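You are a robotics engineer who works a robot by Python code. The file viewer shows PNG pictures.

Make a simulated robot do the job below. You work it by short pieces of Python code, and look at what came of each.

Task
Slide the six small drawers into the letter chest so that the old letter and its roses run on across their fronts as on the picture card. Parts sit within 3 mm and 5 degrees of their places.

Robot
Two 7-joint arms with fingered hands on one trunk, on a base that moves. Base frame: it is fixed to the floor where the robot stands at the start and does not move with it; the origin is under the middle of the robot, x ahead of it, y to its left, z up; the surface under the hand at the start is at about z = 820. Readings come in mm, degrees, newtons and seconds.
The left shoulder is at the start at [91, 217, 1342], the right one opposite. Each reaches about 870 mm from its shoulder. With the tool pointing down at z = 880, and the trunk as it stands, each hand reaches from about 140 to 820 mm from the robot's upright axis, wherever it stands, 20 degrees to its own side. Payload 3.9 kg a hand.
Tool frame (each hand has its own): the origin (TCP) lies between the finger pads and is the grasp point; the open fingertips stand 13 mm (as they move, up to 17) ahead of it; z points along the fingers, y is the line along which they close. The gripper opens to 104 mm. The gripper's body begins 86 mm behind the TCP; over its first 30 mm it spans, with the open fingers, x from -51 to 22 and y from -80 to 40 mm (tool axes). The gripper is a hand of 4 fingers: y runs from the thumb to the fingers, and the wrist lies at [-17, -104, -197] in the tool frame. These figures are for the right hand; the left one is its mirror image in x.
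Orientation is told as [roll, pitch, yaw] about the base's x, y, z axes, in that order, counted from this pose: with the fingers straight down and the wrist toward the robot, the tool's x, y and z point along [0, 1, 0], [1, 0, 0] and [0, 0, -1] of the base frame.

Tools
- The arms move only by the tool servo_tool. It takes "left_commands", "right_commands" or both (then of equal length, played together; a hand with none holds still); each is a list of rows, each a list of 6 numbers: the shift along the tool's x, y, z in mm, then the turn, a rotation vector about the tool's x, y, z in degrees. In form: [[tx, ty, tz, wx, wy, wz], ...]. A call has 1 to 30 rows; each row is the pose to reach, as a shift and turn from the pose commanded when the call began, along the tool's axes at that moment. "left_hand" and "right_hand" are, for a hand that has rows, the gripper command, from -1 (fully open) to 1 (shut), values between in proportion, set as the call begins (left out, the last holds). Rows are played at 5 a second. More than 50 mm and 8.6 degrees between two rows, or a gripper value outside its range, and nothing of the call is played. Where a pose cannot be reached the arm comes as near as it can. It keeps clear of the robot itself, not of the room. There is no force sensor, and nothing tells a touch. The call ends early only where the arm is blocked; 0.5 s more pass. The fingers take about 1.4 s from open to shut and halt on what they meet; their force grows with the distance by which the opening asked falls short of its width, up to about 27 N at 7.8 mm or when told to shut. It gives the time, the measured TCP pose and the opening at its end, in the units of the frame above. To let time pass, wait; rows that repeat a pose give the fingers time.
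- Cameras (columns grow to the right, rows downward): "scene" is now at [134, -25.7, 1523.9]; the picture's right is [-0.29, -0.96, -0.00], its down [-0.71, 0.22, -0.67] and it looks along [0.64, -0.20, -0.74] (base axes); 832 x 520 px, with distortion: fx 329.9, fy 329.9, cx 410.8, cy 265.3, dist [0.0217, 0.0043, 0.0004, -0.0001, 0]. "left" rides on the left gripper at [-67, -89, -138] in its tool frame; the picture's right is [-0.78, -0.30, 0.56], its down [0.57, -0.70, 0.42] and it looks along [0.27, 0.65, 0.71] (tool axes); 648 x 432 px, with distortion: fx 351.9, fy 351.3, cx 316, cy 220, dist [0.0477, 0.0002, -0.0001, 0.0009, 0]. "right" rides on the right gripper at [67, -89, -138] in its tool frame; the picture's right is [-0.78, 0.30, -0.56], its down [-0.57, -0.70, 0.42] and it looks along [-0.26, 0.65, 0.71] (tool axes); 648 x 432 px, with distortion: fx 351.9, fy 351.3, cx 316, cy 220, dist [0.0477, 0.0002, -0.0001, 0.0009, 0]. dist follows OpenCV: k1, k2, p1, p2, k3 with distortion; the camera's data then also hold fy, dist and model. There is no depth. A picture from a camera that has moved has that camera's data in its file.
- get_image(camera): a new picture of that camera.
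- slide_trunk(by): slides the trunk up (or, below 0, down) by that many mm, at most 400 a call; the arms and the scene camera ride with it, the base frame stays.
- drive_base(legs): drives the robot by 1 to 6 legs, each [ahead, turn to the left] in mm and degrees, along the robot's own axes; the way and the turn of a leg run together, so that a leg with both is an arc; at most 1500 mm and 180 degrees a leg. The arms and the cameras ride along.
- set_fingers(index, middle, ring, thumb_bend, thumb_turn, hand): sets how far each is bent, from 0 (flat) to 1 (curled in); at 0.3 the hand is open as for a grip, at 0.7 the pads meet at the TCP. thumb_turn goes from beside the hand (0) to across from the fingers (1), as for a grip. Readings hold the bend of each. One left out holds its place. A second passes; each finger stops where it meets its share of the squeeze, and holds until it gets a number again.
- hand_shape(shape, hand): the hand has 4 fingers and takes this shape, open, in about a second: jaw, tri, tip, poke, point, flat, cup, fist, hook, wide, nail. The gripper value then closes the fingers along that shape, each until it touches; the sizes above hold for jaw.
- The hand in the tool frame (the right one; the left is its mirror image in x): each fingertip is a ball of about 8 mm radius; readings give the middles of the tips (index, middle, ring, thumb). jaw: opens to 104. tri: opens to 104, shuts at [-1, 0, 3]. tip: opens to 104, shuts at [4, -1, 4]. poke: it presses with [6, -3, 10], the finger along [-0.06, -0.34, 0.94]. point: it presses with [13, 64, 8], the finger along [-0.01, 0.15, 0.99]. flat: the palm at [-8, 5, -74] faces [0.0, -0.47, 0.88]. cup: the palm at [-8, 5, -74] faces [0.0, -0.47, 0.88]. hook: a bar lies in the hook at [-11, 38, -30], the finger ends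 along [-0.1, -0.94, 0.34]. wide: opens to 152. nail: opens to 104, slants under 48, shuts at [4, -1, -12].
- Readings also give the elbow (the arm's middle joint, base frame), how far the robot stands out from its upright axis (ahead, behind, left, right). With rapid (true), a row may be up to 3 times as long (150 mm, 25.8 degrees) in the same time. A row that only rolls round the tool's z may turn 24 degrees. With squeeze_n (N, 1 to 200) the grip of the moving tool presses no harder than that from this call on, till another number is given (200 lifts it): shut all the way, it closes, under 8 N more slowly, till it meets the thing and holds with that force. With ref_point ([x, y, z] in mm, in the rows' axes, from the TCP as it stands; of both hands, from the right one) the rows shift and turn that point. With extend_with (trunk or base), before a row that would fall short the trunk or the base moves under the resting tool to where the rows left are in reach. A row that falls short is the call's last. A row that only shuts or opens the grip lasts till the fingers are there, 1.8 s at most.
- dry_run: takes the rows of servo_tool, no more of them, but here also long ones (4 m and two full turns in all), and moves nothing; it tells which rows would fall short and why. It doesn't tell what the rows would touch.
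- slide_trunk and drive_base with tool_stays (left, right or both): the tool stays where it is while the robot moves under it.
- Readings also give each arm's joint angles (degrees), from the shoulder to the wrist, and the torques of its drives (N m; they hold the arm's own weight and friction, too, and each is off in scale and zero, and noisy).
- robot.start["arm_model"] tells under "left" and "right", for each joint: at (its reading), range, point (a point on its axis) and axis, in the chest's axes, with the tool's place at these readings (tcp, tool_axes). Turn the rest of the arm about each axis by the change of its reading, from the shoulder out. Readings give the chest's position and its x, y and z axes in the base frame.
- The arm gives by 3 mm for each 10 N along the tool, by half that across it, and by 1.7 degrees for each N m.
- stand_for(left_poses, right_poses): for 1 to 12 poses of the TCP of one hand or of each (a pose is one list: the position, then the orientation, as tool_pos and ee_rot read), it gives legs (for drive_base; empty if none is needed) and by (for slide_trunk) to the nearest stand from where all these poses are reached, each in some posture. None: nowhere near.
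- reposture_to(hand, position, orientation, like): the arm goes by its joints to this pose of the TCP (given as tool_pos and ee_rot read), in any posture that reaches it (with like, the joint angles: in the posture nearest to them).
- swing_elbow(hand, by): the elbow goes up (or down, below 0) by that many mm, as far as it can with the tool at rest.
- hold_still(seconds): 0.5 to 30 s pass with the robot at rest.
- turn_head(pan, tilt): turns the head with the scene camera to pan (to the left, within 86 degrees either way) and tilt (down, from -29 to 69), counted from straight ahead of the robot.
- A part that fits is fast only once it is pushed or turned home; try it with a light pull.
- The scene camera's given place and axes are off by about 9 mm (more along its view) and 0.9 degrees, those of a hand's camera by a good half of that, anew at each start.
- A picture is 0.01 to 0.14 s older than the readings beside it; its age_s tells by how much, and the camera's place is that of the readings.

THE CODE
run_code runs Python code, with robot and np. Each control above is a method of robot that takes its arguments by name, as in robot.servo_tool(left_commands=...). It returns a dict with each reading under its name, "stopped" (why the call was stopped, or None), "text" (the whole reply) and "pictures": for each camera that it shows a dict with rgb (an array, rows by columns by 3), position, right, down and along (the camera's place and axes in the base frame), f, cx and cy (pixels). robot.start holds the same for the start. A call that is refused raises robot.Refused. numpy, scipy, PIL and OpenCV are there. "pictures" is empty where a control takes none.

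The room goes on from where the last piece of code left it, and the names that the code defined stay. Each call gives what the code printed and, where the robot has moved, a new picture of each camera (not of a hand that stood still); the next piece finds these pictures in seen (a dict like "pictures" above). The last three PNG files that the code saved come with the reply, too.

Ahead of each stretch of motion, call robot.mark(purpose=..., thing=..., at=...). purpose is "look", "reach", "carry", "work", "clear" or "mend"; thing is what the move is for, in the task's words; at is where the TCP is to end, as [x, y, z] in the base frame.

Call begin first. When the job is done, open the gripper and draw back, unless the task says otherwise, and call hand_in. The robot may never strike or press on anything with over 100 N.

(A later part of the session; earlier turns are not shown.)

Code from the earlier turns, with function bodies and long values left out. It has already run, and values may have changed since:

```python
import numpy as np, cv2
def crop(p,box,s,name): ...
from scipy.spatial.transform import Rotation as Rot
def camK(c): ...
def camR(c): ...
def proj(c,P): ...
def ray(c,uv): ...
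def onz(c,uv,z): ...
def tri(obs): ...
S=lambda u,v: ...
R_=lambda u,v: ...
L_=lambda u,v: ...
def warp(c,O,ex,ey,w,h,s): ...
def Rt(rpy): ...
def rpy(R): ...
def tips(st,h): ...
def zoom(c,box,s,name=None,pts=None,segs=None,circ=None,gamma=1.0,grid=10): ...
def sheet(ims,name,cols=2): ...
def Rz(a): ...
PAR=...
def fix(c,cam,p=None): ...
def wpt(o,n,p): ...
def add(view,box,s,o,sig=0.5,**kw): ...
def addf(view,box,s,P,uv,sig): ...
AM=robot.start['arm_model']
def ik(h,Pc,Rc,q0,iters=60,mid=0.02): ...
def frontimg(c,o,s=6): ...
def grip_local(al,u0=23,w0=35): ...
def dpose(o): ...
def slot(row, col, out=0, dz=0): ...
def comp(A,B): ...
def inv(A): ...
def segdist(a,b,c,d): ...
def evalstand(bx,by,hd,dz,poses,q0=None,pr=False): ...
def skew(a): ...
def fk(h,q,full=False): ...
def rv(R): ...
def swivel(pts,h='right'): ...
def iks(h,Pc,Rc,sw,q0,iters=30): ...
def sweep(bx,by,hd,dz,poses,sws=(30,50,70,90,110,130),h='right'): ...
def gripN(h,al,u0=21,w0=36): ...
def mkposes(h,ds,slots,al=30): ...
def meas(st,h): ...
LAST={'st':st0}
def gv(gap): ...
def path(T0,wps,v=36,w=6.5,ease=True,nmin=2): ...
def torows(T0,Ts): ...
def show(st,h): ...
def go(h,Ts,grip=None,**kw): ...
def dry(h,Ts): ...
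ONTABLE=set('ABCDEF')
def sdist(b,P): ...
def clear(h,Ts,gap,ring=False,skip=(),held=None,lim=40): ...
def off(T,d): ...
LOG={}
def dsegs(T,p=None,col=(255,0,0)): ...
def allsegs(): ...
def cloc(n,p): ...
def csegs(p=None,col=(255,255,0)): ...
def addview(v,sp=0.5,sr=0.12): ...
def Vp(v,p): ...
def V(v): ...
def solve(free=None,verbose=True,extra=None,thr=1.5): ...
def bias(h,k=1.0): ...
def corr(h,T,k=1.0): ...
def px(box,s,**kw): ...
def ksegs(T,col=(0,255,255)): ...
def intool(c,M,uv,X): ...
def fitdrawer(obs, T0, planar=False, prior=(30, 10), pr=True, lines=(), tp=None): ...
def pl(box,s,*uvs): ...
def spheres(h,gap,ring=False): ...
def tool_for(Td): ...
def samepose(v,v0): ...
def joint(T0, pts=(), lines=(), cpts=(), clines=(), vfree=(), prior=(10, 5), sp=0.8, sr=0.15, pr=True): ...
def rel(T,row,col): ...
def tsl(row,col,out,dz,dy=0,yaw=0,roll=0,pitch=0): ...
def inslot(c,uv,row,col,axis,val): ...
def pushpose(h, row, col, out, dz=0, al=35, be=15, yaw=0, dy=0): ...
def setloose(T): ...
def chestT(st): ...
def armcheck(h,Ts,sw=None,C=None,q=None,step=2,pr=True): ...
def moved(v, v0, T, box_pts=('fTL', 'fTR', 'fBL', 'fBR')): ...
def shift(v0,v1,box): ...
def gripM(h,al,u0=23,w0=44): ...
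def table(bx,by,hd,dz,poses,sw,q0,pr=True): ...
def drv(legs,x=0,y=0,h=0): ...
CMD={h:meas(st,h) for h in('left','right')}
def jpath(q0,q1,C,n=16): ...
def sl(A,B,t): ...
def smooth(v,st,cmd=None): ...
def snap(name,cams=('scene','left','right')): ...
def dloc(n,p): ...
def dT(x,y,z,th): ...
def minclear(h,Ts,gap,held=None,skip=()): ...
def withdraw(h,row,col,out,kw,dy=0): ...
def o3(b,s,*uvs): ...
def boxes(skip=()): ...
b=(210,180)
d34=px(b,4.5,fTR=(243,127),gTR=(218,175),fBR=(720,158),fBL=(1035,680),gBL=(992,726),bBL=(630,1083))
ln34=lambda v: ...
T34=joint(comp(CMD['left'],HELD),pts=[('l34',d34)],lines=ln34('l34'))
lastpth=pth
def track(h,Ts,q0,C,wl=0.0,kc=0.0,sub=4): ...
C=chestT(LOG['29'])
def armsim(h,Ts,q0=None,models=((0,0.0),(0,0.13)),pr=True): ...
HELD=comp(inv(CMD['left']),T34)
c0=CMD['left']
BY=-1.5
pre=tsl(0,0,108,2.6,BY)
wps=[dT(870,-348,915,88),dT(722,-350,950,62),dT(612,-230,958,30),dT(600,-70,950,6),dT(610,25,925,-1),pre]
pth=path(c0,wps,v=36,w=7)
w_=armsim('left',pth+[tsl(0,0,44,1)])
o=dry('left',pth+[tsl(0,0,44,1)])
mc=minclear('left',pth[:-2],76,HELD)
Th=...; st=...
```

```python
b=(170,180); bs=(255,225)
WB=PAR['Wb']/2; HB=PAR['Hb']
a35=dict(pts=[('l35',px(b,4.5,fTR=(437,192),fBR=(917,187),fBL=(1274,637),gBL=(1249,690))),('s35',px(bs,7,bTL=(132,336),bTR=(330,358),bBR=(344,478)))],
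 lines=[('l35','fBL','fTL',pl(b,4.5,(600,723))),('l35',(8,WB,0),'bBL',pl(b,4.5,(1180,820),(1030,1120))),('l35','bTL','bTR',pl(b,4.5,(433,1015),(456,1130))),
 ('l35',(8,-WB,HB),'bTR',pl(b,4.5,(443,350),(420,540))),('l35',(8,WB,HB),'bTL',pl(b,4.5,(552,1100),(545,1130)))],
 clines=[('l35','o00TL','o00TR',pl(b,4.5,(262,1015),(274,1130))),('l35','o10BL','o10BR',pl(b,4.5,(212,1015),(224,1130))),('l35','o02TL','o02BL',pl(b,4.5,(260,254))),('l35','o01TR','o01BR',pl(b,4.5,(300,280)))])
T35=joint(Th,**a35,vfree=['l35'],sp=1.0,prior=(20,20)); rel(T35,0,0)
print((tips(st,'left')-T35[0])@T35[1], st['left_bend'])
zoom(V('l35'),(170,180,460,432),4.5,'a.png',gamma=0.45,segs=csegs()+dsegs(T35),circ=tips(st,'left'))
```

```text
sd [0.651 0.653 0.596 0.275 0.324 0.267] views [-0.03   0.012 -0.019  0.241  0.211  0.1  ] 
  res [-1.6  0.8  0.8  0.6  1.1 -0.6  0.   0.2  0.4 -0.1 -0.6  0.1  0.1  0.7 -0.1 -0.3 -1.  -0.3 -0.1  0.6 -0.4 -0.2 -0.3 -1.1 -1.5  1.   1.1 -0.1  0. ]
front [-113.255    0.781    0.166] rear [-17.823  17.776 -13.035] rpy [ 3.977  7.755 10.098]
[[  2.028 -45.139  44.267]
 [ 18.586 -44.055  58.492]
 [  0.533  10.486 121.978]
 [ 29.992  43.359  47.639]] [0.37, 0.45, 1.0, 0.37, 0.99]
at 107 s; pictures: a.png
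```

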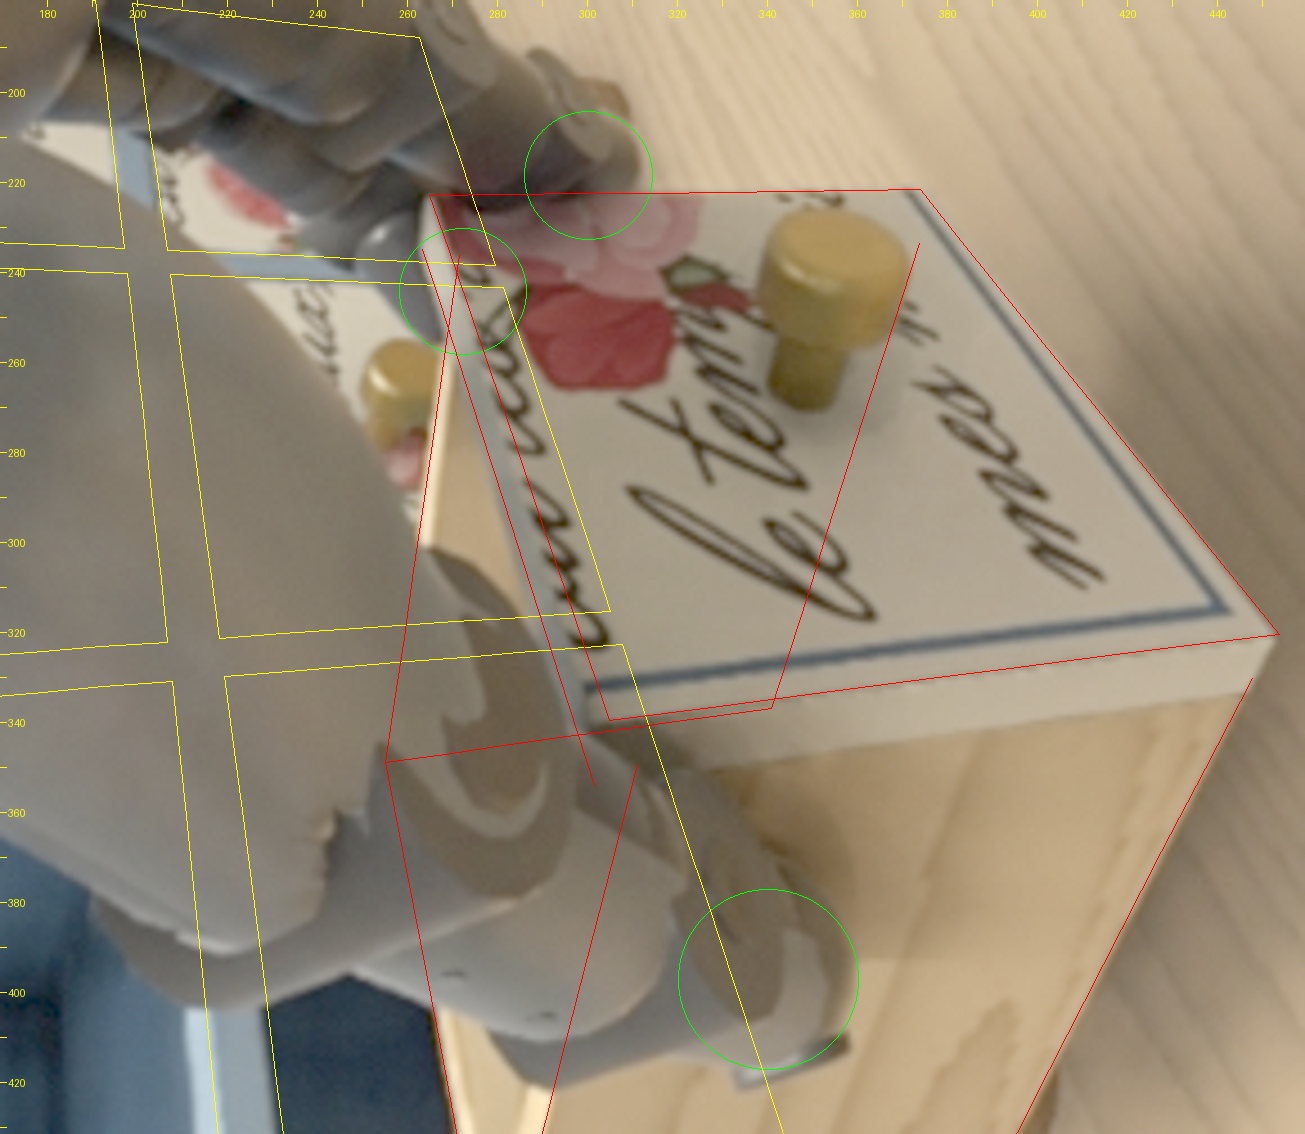

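```python
HELD=comp(inv(CMD['left']),T35); c0=CMD['left']
pre=tsl(0,0,105,2.8)
pth=path(c0,[pre],v=12,w=4); print(len(pth),rpy(pre[1]))
clear('left',pth,76,held=HELD,lim=50); armsim('left',pth+[tsl(0,0,44,1)],models=((0,0.13),)); o=dry('left',pth+[tsl(0,0,44,1)])
clear('left',[tsl(0,0,45,1)],76,lim=30)
st=go('left',pth)
snap('36',('scene','left'))
Th=comp(CMD['left'],HELD)
print('in-hand shift',shift('l35','l36',(300,235,400,325)))
zoom(V('l36'),(170,180,460,432),4.5,'a.png',gamma=0.45)
zoom(V('l36'),(170,180,460,432),3,'b.png',gamma=0.45,segs=csegs()+dsegs(Th))
sheet([zoom(V('s36'),(255,225,365,320),7,gamma=0.6),zoom(V('s36'),(255,225,365,320),7,gamma=0.6,segs=csegs()+dsegs(Th))],'c.png')
```

```text
6 [  39.687   -2.992 -104.011]
clearance {'chest': (3.2, 'held', 0), 'table': (38.5, 'held', 0), 'Dknob': (43.0, 'held', 5)}
sw [55, 50, 48, 44] 
 clear [68, 64, 63, 89] 63 margin 16 [ -23.   52.   68.   35.   92.  -98. -156.]
every row is in reach
left fingertips at the last pose, as now bent (base frame): [[704.0, -14.0, 931.0], [721.0, -12.0, 945.0], [704.0, 42.0, 1008.0], [734.0, 75.0, 935.0]]
clearance {'chest': (9.1, 'th', 0), 'Dknob': (24.9, 'mid', 0)}
t=108.7 stopped=None pos=[658.5  31.7 941.1] rpy=[39.5, -3.1, -103.8] err=[ 0.475  0.314 -0.857] roterr=[-0.06   0.207  0.201] gap=83.6
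  q=[-37.0, 39.5, 66.3, 58.0, 102.7, -95.0, -150.4] elbow=[335.7, -69.7, 1194.8] chest=[90.8, -416.1, 1350.8] tips=[[-10.5, 44.7, 6.1], [11.0, 40.9, 5.1], [30.5, -5.0, -64.5], [1.4, -47.4, 5.0]]
in-hand shift [0.122 0.118]
at 109 s; pictures: scene, left, a.png, b.png, c.png
```

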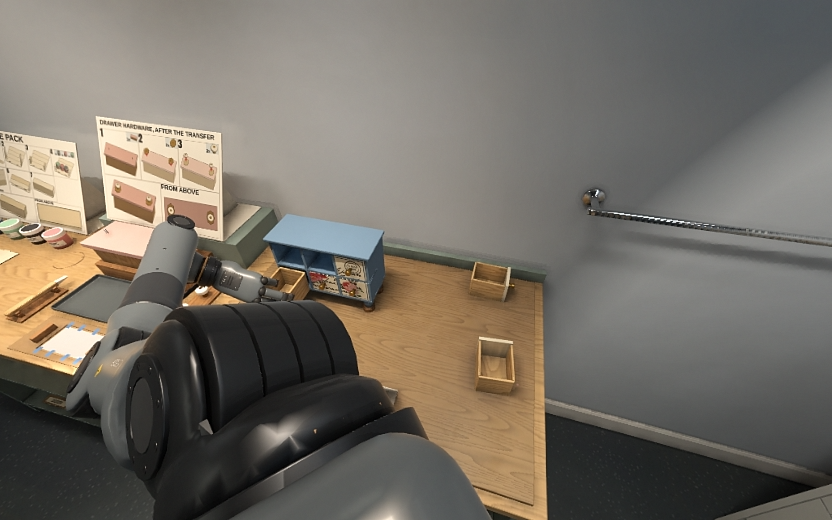

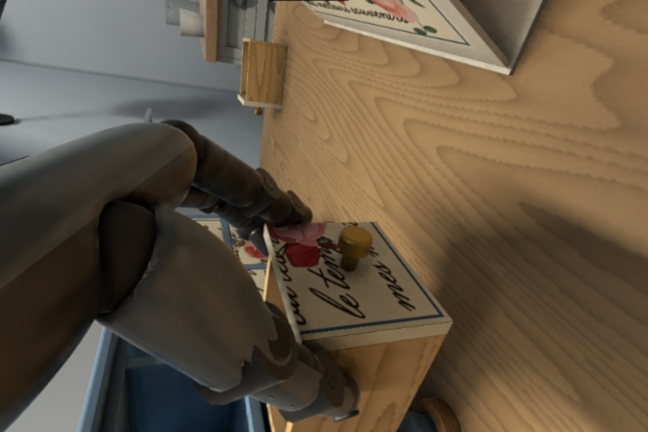

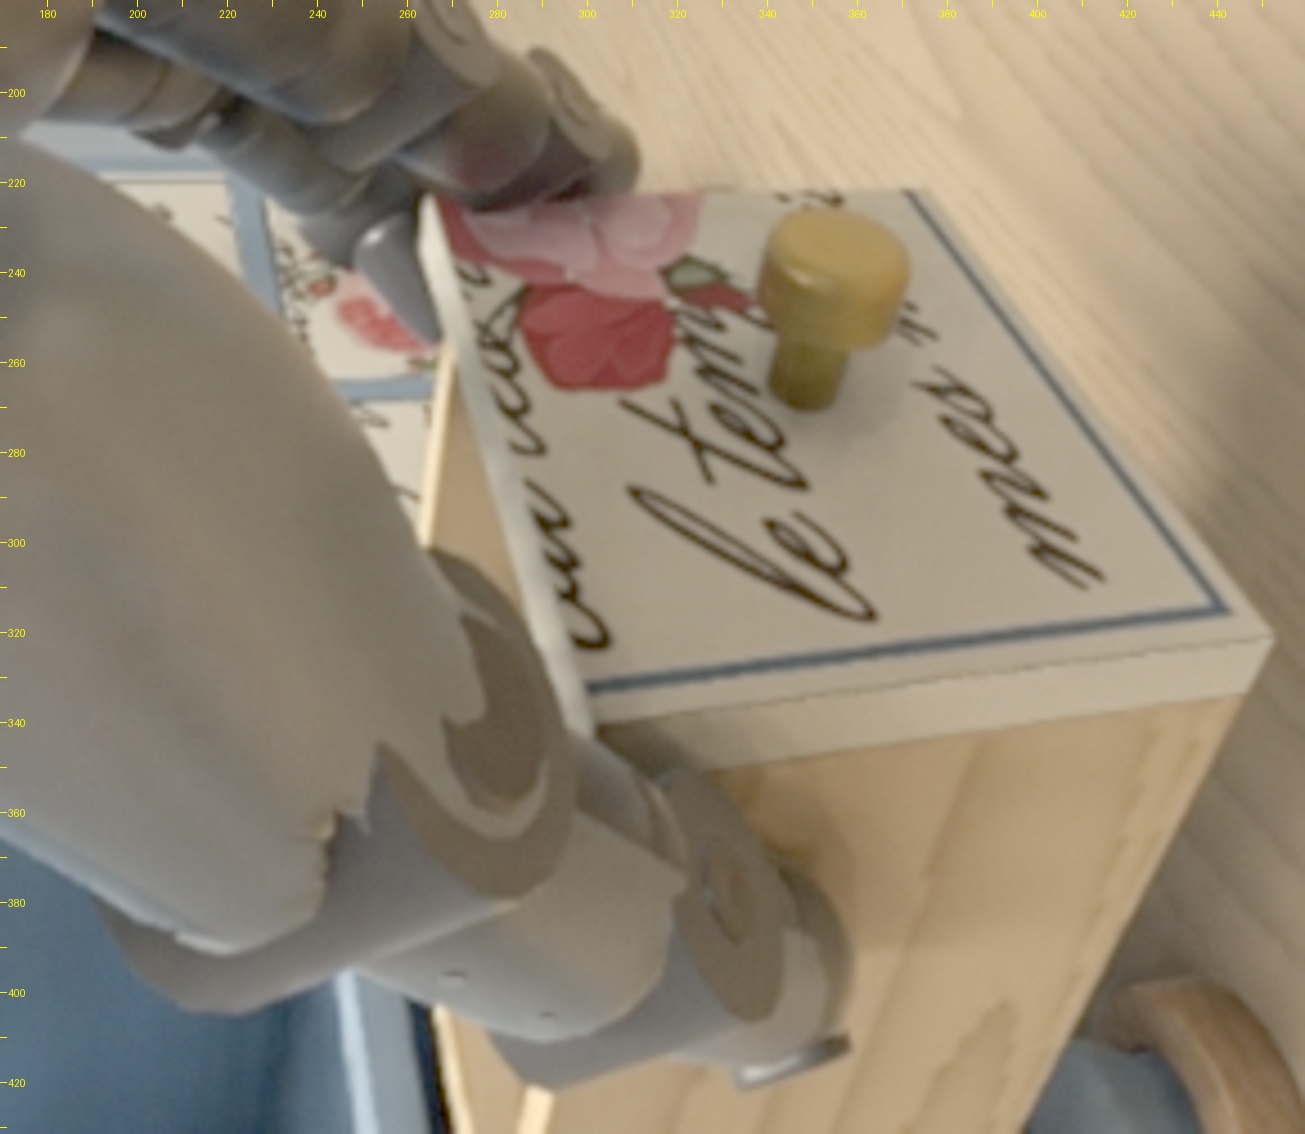

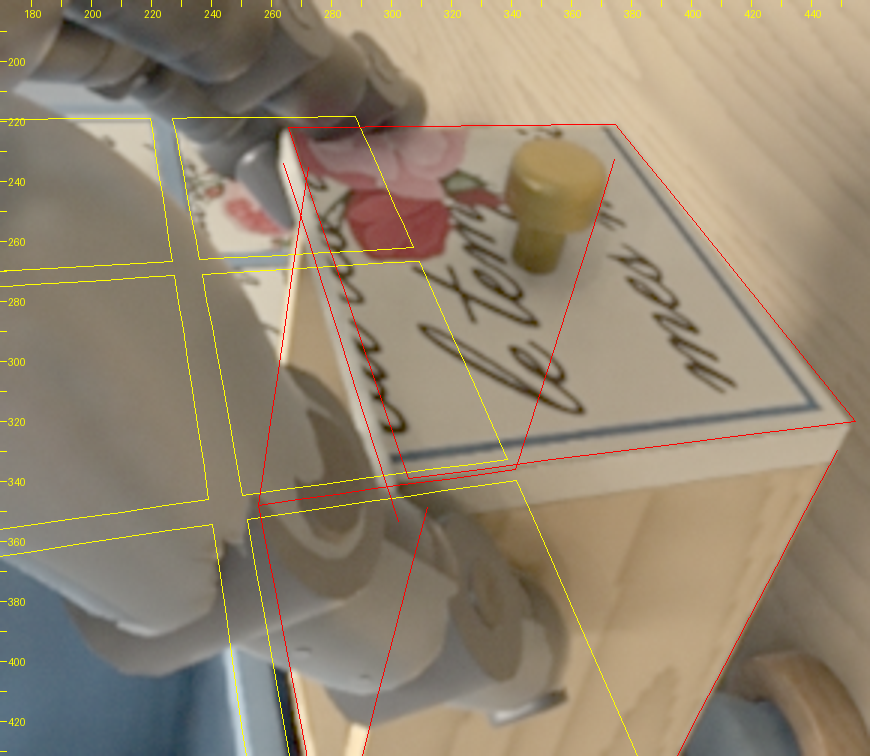

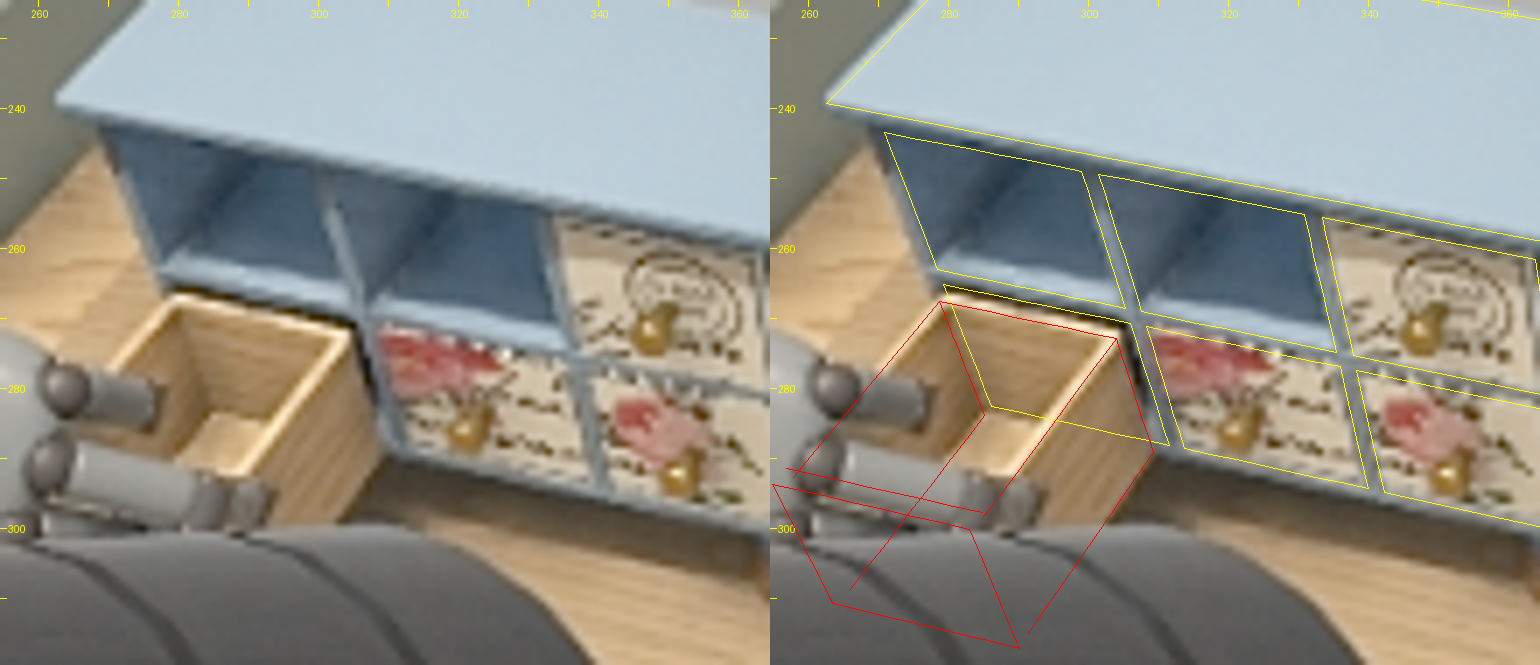

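```python
a36=dict(pts=[('l36',a35['pts'][0][1]),('s36',px(bs,7,bTL=(176,293),bTR=(353,330),bBR=(386,452)))],
 lines=[('l36',)+l[1:] for l in a35['lines']],
 cpts=[('l36',px(b,4.5,o12BR=(226,176))),('s36',px(bs,7,topFL=(53,98),crossL=(363,314),crossR=(573,362)))],
 clines=[('l36','o00TL','o00TR',pl(b,4.5,(404,1000),(431,1130))),('l36','o10BL','o10BR',pl(b,4.5,(355,980),(378,1130))),('l36','o02TL','o02BL',pl(b,4.5,(390,379))),('l36','o01TR','o01BR',pl(b,4.5,(390,401)))])
T36=joint(Th,**a36,vfree=['l36','s36'],sp=1.0); rel(T36,0,0)
zoom(V('l36'),(200,370,320,432),9,'b.png',gamma=0.45,segs=csegs()+dsegs(T36))
```

```text
sd [0.715 0.788 0.532 0.282 0.325 0.281] views [-0.017 -0.007  0.012 -0.292  0.739  0.836 -0.035  0.01  -0.047  0.054  0.125  0.082] 
  res [-1.4  0.7  0.9  0.5  1.  -0.5 -0.2  0.3 -0.5  0.4 -0.6  0.4 -0.1 -0.7 -0.  -0.4 -1.3 -0.5 -0.3  0.7 -0.2 -0.2 -0.4 -0.  -0.5  0.4  0.4  0.3  0.   0.4 -0.6
 -1.6 -0.8  1.1  1.2 -0.4 -0.3]
front [-103.293   -0.532    2.935] rear [-5.464 -0.437  2.921] rpy [-0.024  0.008  0.055]
at 109 s; pictures: b.png
```

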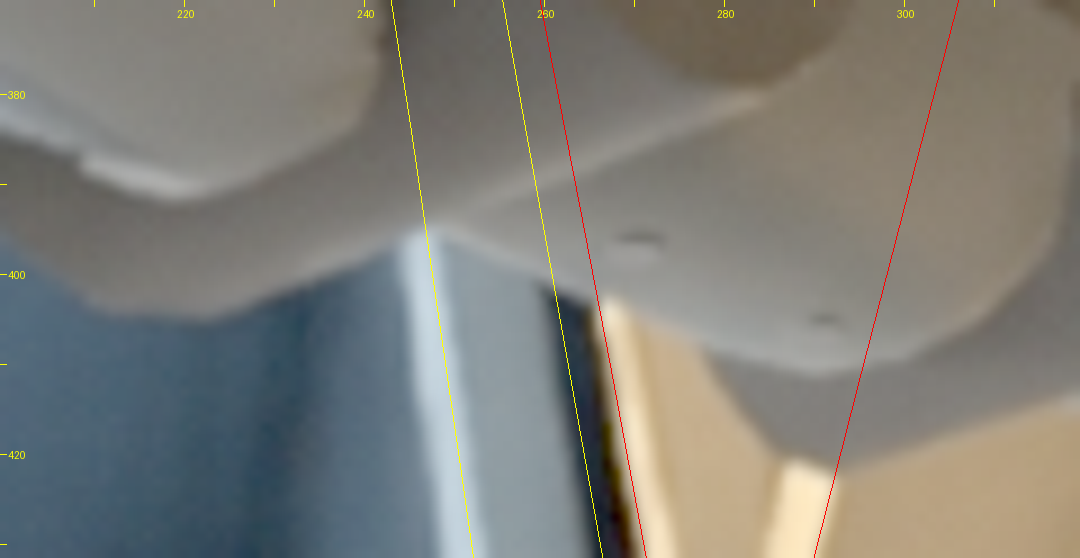

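```python
import inspect
print(rel(T36,0,0))
HELD=comp(inv(CMD['left']),T36)
ins=[tsl(0,0,o,dz) for o,dz in((101,2.5),(94,2.5),(84,2.3),(73,2.0),(62,1.6),(53,1.2),(47,.8),(44.5,.5))]
print(dry('left',ins))
```

```text
front [-103.293   -0.532    2.935] rear [-5.464 -0.437  2.921] rpy [-0.024  0.008  0.055]
(array([-103.293,   -0.532,    2.935]), array([[ 1.   , -0.001,  0.   ],
       [ 0.001,  1.   ,  0.   ],
       [-0.   , -0.   ,  1.   ]]))
every row is in reach
left fingertips at the last pose, as now bent (base frame): [[701.0, -13.0, 930.0], [718.0, -11.0, 945.0], [702.0, 43.0, 1008.0], [732.0, 76.0, 935.0]]
{'stopped': None, 'text': 'every row is in reach\nleft fingertips at the last pose, as now bent (base frame): [[701.0, -13.0, 930.0], [718.0, -11.0, 945.0], [702.0, 43.0, 1008.0], [732.0, 76.0, 935.0]]', 'every row is in reach': '', 'left fingertips at the last pose, as now bent (base frame)': [[701.0, -13.0, 930.0], [718.0, -11.0, 945.0], [702.0, 43.0, 1008.0], [732.0, 76.0, 935.0]], 'pictures': {}}
at 109 s; pictures: scene
```

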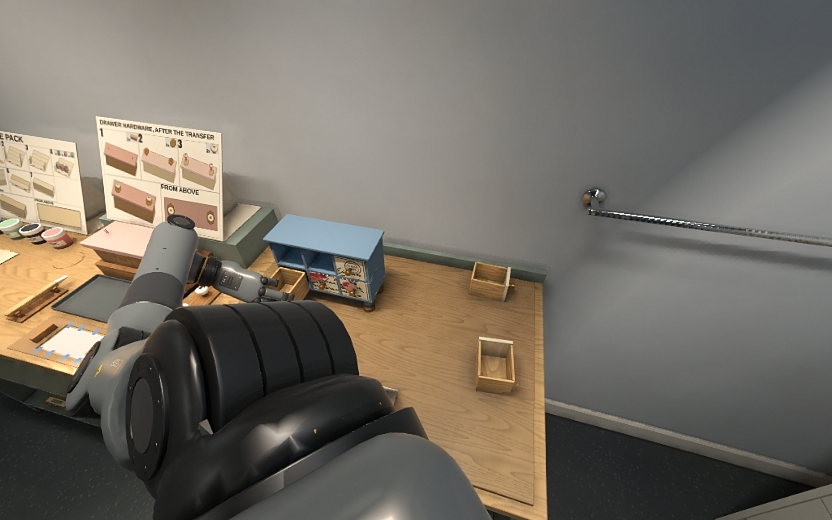

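```python
robot.mark(purpose='carry',thing='red-bud drawer into the lower left opening',at=[float(x) for x in ins[-1][0]])
r=go('left',ins)
st=LAST['st']
print(meas(st,'left')[0]-CMD['left'][0], rpy(meas(st,'left')[1]), rpy(CMD['left'][1]))
snap('37',('scene','left'))
Tn=comp(meas(st,'left'),HELD); rel(Tn,0,0)
zoom(V('l37'),(0,0,648,432),2,'a.png',segs=csegs()+dsegs(Tn))
zoom(V('s37'),(240,200,400,330),6,'b.png',segs=csegs()+dsegs(Tn))
```

```text
t=110.8 stopped=None pos=[716.8  30.8 939.8] rpy=[39.5, -3.1, -103.8] err=[0.006 0.797 0.276] roterr=[-0.084  0.216  0.257] gap=83.2
  q=[-26.0, 53.0, 62.8, 35.8, 98.8, -95.5, -156.2] elbow=[413.7, -83.7, 1216.5] chest=[90.9, -416.2, 1350.8] tips=[[-10.5, 44.7, 6.1], [11.0, 40.9, 5.1], [30.5, -5.0, -64.5], [0.1, -47.8, 3.9]]
[0.006 0.797 0.276] [  39.5   -3.1 -103.8] [  39.689   -2.966 -104.067]
front [-44.727   0.647   0.826] rear [53.1    1.086  0.463] rpy [-0.091  0.213  0.257]
at 111 s; pictures: scene, left, a.png, b.png
```

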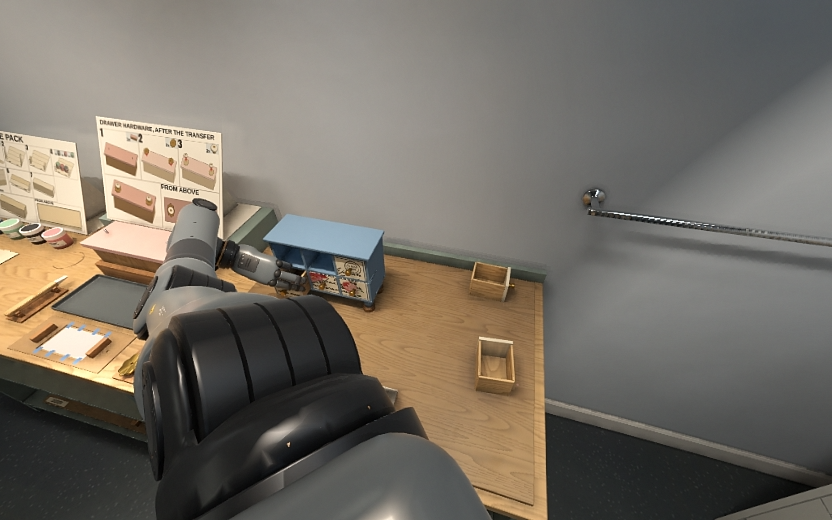

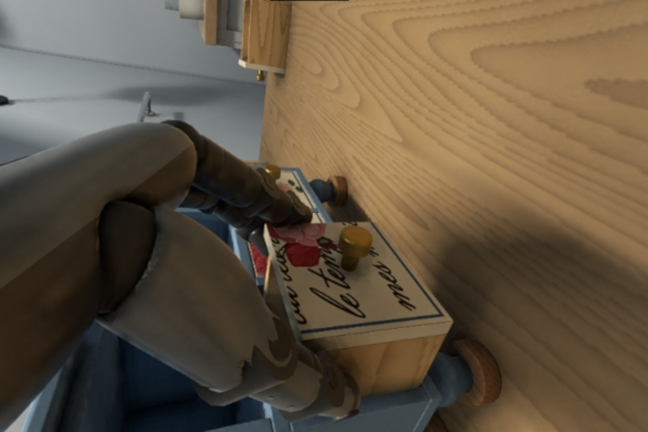

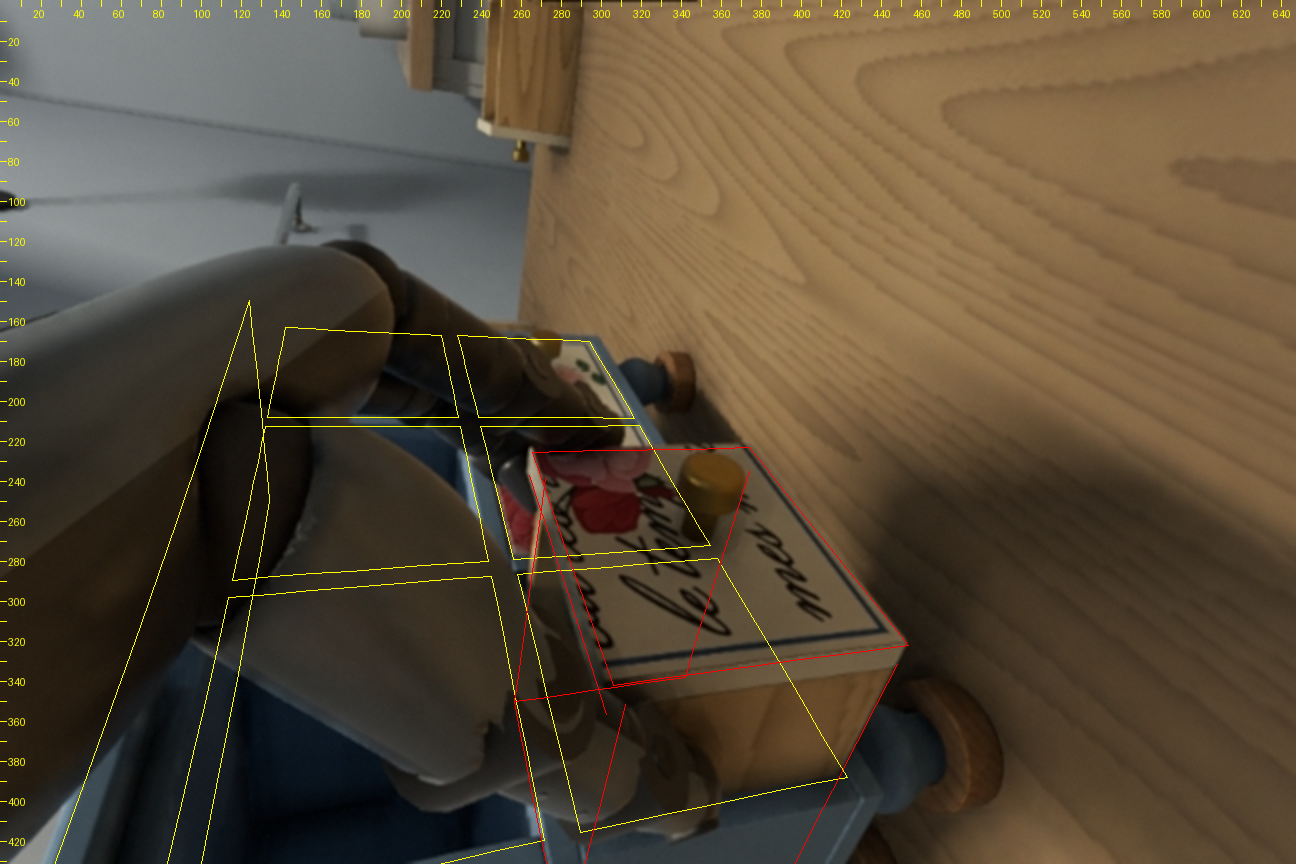

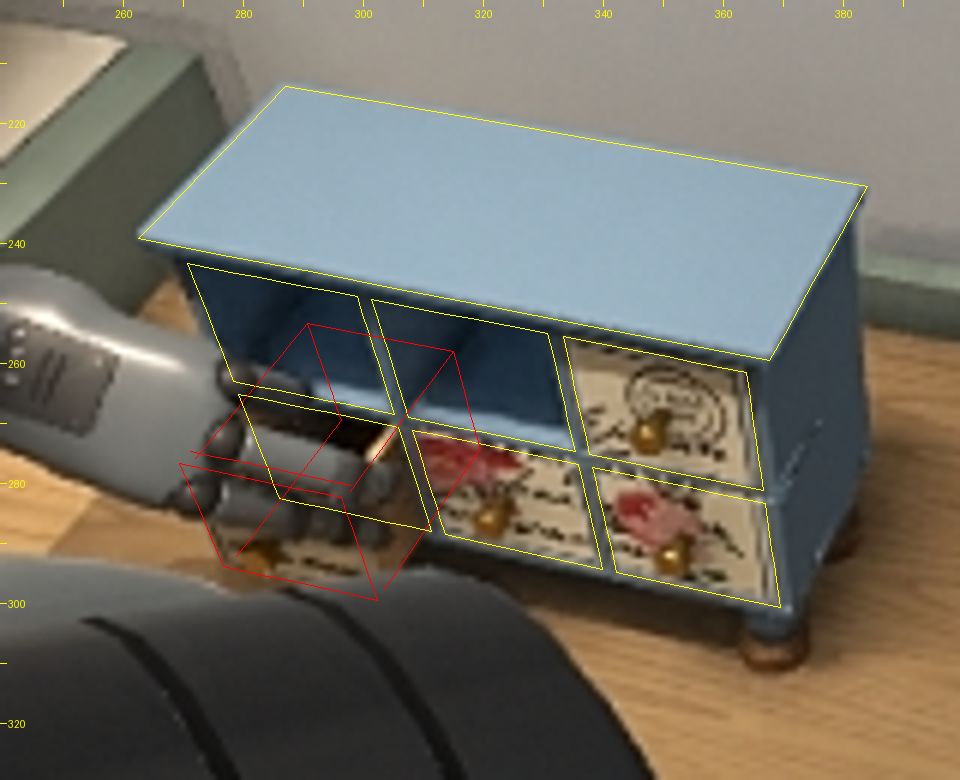

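```python
kw=dict(al=33,be=12,yaw=0)
pth=withdraw('left',0,0,44.5,kw,dy=-1.5)
print(len(pth))
for T in pth: print(T[0].round(1), rpy(T[1]).round(1))
print('cur',CMD['left'][0],rpy(CMD['left'][1]))
clear('left',[CMD['left']]+pth,98)
pp=[pushpose('left',0,0,o,dz,dy=0,**kw) for o,dz in zip((50,43,34,25,17,10,4.5,1.2,-0.8),(-3,-3,-3,-2.5,-2,-1.5,-1,-1,-1))]
clear('left',pp,98)
print(dry('left',pth+pp)['text'])
armsim('left',pth+pp)
```

```text
clearance {'chest': (9.5, 'th', 0), 'top': (35.0, 'ringc', 0), 'Dknob': (19.2, 'mid', 0), 'dr': (2.8, 'th', 0), 'drknob': (9.5, 'mid', 9)}
arm: swivel 56 margins [15, 23, 28, 26, 26, 31] clear {'card': (68, 6)} q [ -34.   45.   62.   56.   89.  -79. -141.]
clearance {'chest': (17.4, 'ringc', 2), 'top': (37.6, 'ringc', 2)}
10
[716.8  30.  939.5] [  39.7   -3.  -104.1]
[712.1  31.8 944.1] [  39.4   -2.7 -103.6]
[702.1  32.3 946.3] [  38.1   -1.  -101.4]
[689.8  32.7 947.4] [ 36.6   1.1 -98.8]
[676.5  35.2 944.8] [ 35.3   3.2 -96.3]
[663.4  42.7 935.1] [ 34.2   5.1 -94.2]
[656.1  53.9 926.6] [ 33.    7.2 -91.8]
[656.3  71.5 923.2] [ 33.   10.  -91.8]
[656.9  83.2 922.3] [ 33.   11.5 -91.8]
[657.2  87.7 922.3] [ 33.   12.  -91.8]
cur [716.794  30.003 939.524] [  39.689   -2.966 -104.067]
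clearance {'chest': (9.7, 'th', 0), 'top': (35.0, 'ringc', 0), 'Dknob': (18.8, 'mid', 1)}
clearance {'chest': (16.6, 'ringc', 8), 'top': (37.6, 'ringc', 8)}
every row is in reach
left fingertips at the last pose, as now bent (base frame): [[705.0, 46.0, 907.0], [723.0, 47.0, 921.0], [703.0, 78.0, 997.0], [716.0, 135.0, 934.0]]
every row is in reach
left fingertips at the last pose, as now bent (base frame): [[705.0, 46.0, 907.0], [723.0, 47.0, 921.0], [703.0, 78.0, 997.0], [716.0, 135.0, 934.0]]
sw [56, 56, 58, 60, 60, 60, 59, 58, 58, 57] 
 clear [91, 80, 76, 71, 77, 81, 81, 82, 85, 86] 71 margin 15 [ -34.   45.   61.   55.   90.  -78. -141.]
sw [51, 47, 47, 48, 48, 47, 47, 46, 45, 45] 
 clear [89, 74, 66, 59, 66, 69, 69, 72, 76, 78] 59 margin 15 [ -29.   43.   67.   55.   81.  -83. -141.]
at 111 s; pictures: scene
```

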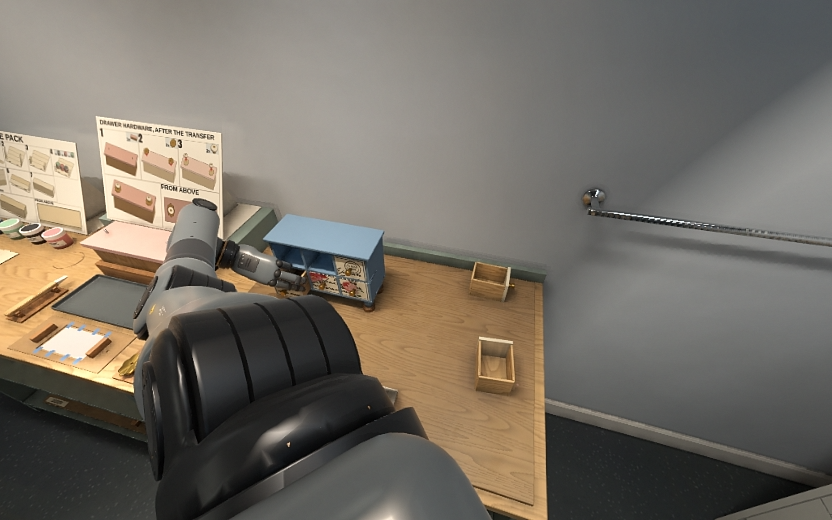

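```python
for b in boxes(): print(b if not hasattr(b,'shape') else b.round(0))
v=V('s37')
print(type(v), v.keys() if hasattr(v,'keys') else '')
zoom(v,(60,170,300,330),5,'a.png')
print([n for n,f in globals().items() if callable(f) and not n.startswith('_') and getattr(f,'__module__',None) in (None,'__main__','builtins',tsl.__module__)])
```

```text
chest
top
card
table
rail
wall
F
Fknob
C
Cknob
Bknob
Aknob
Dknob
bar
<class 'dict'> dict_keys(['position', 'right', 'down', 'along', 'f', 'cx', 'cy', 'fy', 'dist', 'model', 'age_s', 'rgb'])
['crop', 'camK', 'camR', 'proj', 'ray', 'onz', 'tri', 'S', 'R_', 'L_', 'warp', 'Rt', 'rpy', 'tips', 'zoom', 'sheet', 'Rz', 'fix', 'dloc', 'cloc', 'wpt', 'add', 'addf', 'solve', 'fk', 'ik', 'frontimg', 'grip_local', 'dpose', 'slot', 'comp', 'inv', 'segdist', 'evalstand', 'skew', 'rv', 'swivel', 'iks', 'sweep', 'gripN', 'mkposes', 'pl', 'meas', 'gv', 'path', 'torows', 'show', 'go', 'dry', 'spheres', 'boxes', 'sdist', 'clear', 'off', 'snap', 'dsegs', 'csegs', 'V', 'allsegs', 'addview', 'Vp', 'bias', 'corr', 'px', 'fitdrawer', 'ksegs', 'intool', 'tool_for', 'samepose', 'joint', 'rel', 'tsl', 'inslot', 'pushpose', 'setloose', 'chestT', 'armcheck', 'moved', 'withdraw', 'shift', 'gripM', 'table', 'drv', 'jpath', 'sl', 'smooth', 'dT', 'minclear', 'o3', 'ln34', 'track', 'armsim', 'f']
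at 111 s; pictures: a.png
```

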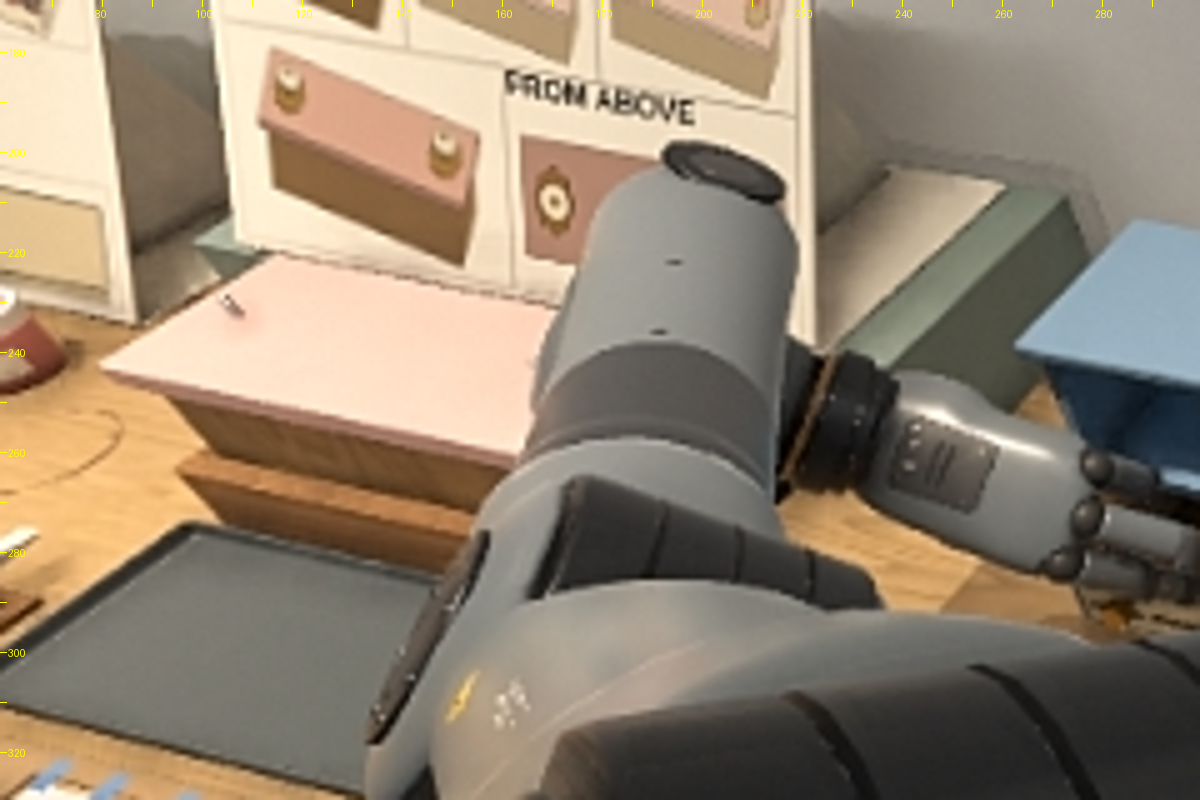

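```python
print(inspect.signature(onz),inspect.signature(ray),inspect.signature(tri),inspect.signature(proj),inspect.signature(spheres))
v=V('s37')
for nm,uv in dict(pinkFL=(80,243),pinkBL=(114,220),baseFL=(95,263),basebot=(105,275),trayB=(97,274),greenBR=(272,208),greenbot=(262,252),cardBR=(223,238),cardTR=(222,133)).items():
    print(nm,[onz(v,uv,z).round(0).tolist() for z in (833,880,920,960,1000)])
print(list(LOG.keys()))
T=pth[-1]
for nm,p in dict(cam=[-67,-89,-138],wrist=[17,-104,-197]).items():
    print(nm,[ (T[0]+T[1]@np.array(p)).round(0).tolist() for T in (CMD['left'],pth[-1],pp[-1])])
```

```text
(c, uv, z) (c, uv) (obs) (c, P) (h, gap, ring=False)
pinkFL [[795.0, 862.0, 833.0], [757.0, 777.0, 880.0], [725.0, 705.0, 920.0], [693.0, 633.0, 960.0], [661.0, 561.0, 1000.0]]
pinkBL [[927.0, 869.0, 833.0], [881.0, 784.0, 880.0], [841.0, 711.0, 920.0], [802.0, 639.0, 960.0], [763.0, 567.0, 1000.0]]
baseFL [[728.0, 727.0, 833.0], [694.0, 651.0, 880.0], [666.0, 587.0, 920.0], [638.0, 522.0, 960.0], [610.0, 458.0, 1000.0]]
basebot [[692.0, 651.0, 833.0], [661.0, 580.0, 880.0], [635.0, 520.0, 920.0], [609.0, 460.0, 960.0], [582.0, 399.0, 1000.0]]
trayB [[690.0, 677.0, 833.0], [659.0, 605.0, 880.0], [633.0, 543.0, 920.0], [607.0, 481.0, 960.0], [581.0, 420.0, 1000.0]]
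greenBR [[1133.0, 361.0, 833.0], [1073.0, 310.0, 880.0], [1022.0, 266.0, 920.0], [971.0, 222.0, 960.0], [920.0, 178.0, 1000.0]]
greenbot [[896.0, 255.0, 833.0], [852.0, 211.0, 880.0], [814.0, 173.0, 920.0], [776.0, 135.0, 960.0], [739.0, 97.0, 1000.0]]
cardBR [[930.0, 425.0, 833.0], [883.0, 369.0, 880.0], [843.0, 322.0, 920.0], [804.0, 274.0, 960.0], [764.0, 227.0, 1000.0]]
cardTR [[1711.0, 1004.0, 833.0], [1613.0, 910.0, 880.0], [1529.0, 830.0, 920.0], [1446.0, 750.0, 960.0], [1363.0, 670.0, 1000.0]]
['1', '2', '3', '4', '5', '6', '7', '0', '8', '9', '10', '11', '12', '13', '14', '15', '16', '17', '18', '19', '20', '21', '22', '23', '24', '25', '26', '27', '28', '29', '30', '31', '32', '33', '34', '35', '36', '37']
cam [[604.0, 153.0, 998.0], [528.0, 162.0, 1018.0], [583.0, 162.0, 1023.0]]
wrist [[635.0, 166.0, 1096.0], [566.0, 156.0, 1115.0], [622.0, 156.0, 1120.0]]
at 111 s; pictures: none, as the robot has not moved
```

```python
robot.mark(purpose='reach',thing='knob of the red-bud drawer, to push it home',at=[float(x) for x in pth[-1][0]])
r=go('left',pth,grip=gv(98))
snap('38',('scene','left'))
Tn=slot(0,0,44.5,0)
print(tips(LAST['st'],'left'))
zoom(V('l38'),(0,0,648,432),2,'a.png',segs=csegs()+dsegs(Tn)+ksegs(Tn))
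zoom(V('s38'),(240,200,400,330),6,'b.png',segs=csegs()+dsegs(Tn)+ksegs(Tn))
```

```text
t=114.1 stopped=None pos=[657.3  85.9 924.5] rpy=[32.9, 12.3, -92.1] err=[ 0.104 -1.795  2.239] roterr=[ 0.303  0.087 -0.248] gap=94.0
  q=[-42.0, 35.8, 62.5, 68.7, 91.6, -78.0, -139.6] elbow=[302.9, -65.1, 1195.1] chest=[90.6, -416.2, 1351.1] tips=[[-12.0, 53.6, 4.8], [11.8, 57.2, 4.6], [29.9, -7.2, -54.3], [0.4, -56.6, 1.3]]
[[648.     36.085 902.775]
 [667.63   29.054 914.803]
 [652.688  79.928 986.447]
 [660.375 141.312 935.703]]
at 114 s; pictures: scene, left, a.png, b.png
```

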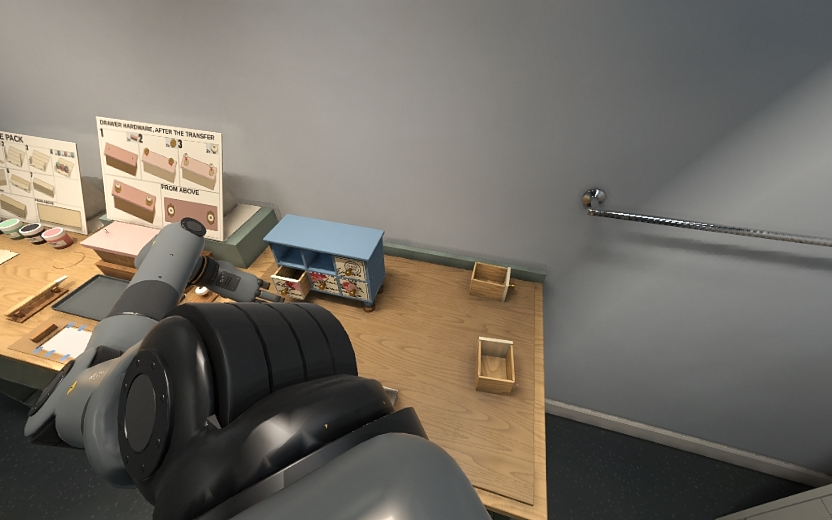

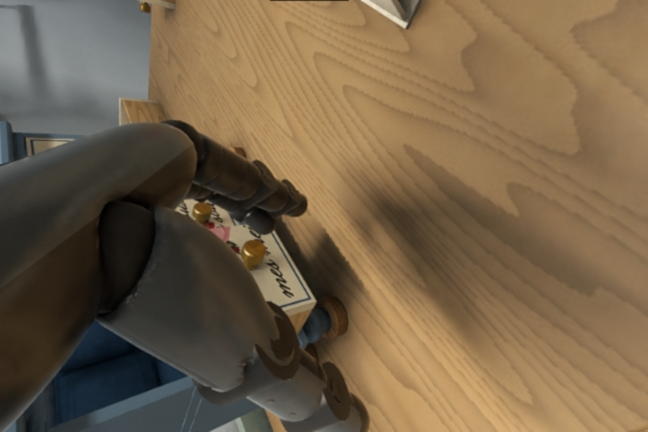

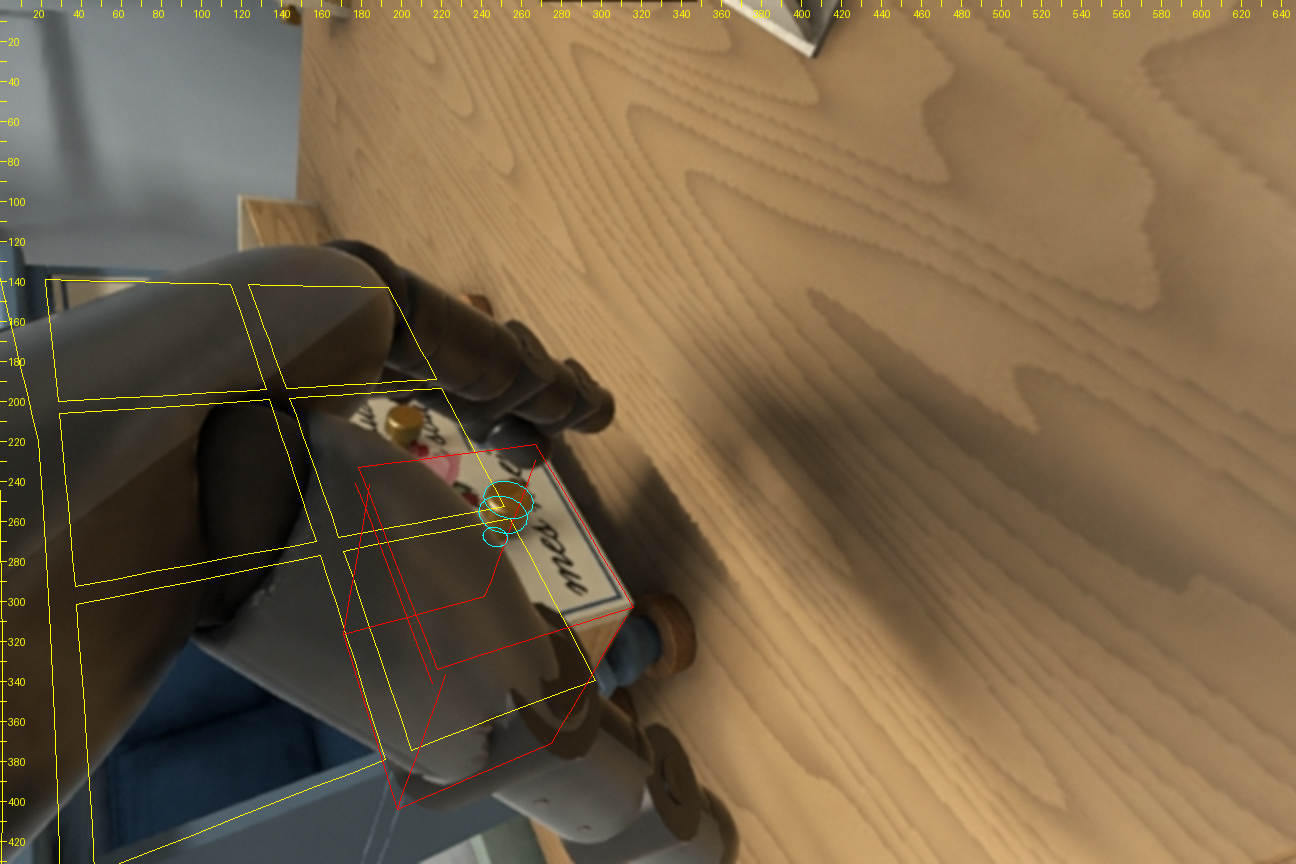

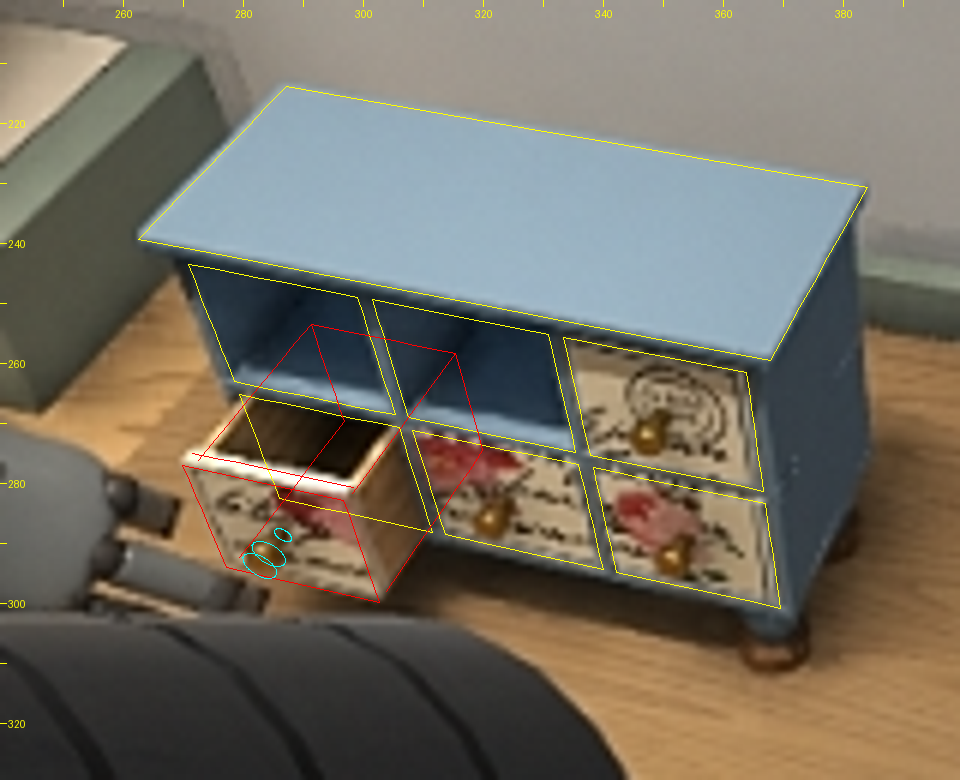

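```python
pp=[pushpose('left',0,0,o,dz,dy=0,**kw) for o,dz in zip((50,43,34,25,17,10,4.5,1.2,-0.8),(-2,-2,-2,-2,-1.5,-1.5,-1,-1,-1))]
robot.mark(purpose='work',thing='push the red-bud drawer home',at=[float(x) for x in pp[-1][0]])
r=go('left',pp)
snap('39',('scene','left'))
Tn=slot(0,0,0,0)
print(tips(LAST['st'],'left'))
zoom(V('l39'),(100,100,400,432),4,'a.png',segs=csegs()+ksegs(Tn))
zoom(V('s39'),(240,200,400,330),6,'b.png',segs=csegs()+ksegs(Tn))
```

```text
t=116.1 stopped=None pos=[709.7  88.3 926.5] rpy=[32.9, 12.1, -92.2] err=[-2.816  0.873 -0.761] roterr=[ 0.103  0.094 -0.348] gap=94.1
  q=[-34.7, 45.4, 60.3, 55.5, 90.3, -78.2, -141.3] elbow=[361.5, -67.3, 1200.5] chest=[90.4, -416.2, 1351.1] tips=[[-12.0, 53.6, 4.8], [11.8, 57.2, 4.6], [29.9, -7.2, -54.3], [0.4, -56.6, 1.3]]
[[700.31   38.426 904.951]
 [719.929  31.402 917.   ]
 [705.086  82.552 988.468]
 [712.873 143.745 937.51 ]]
at 116 s; pictures: scene, left, a.png, b.png
```

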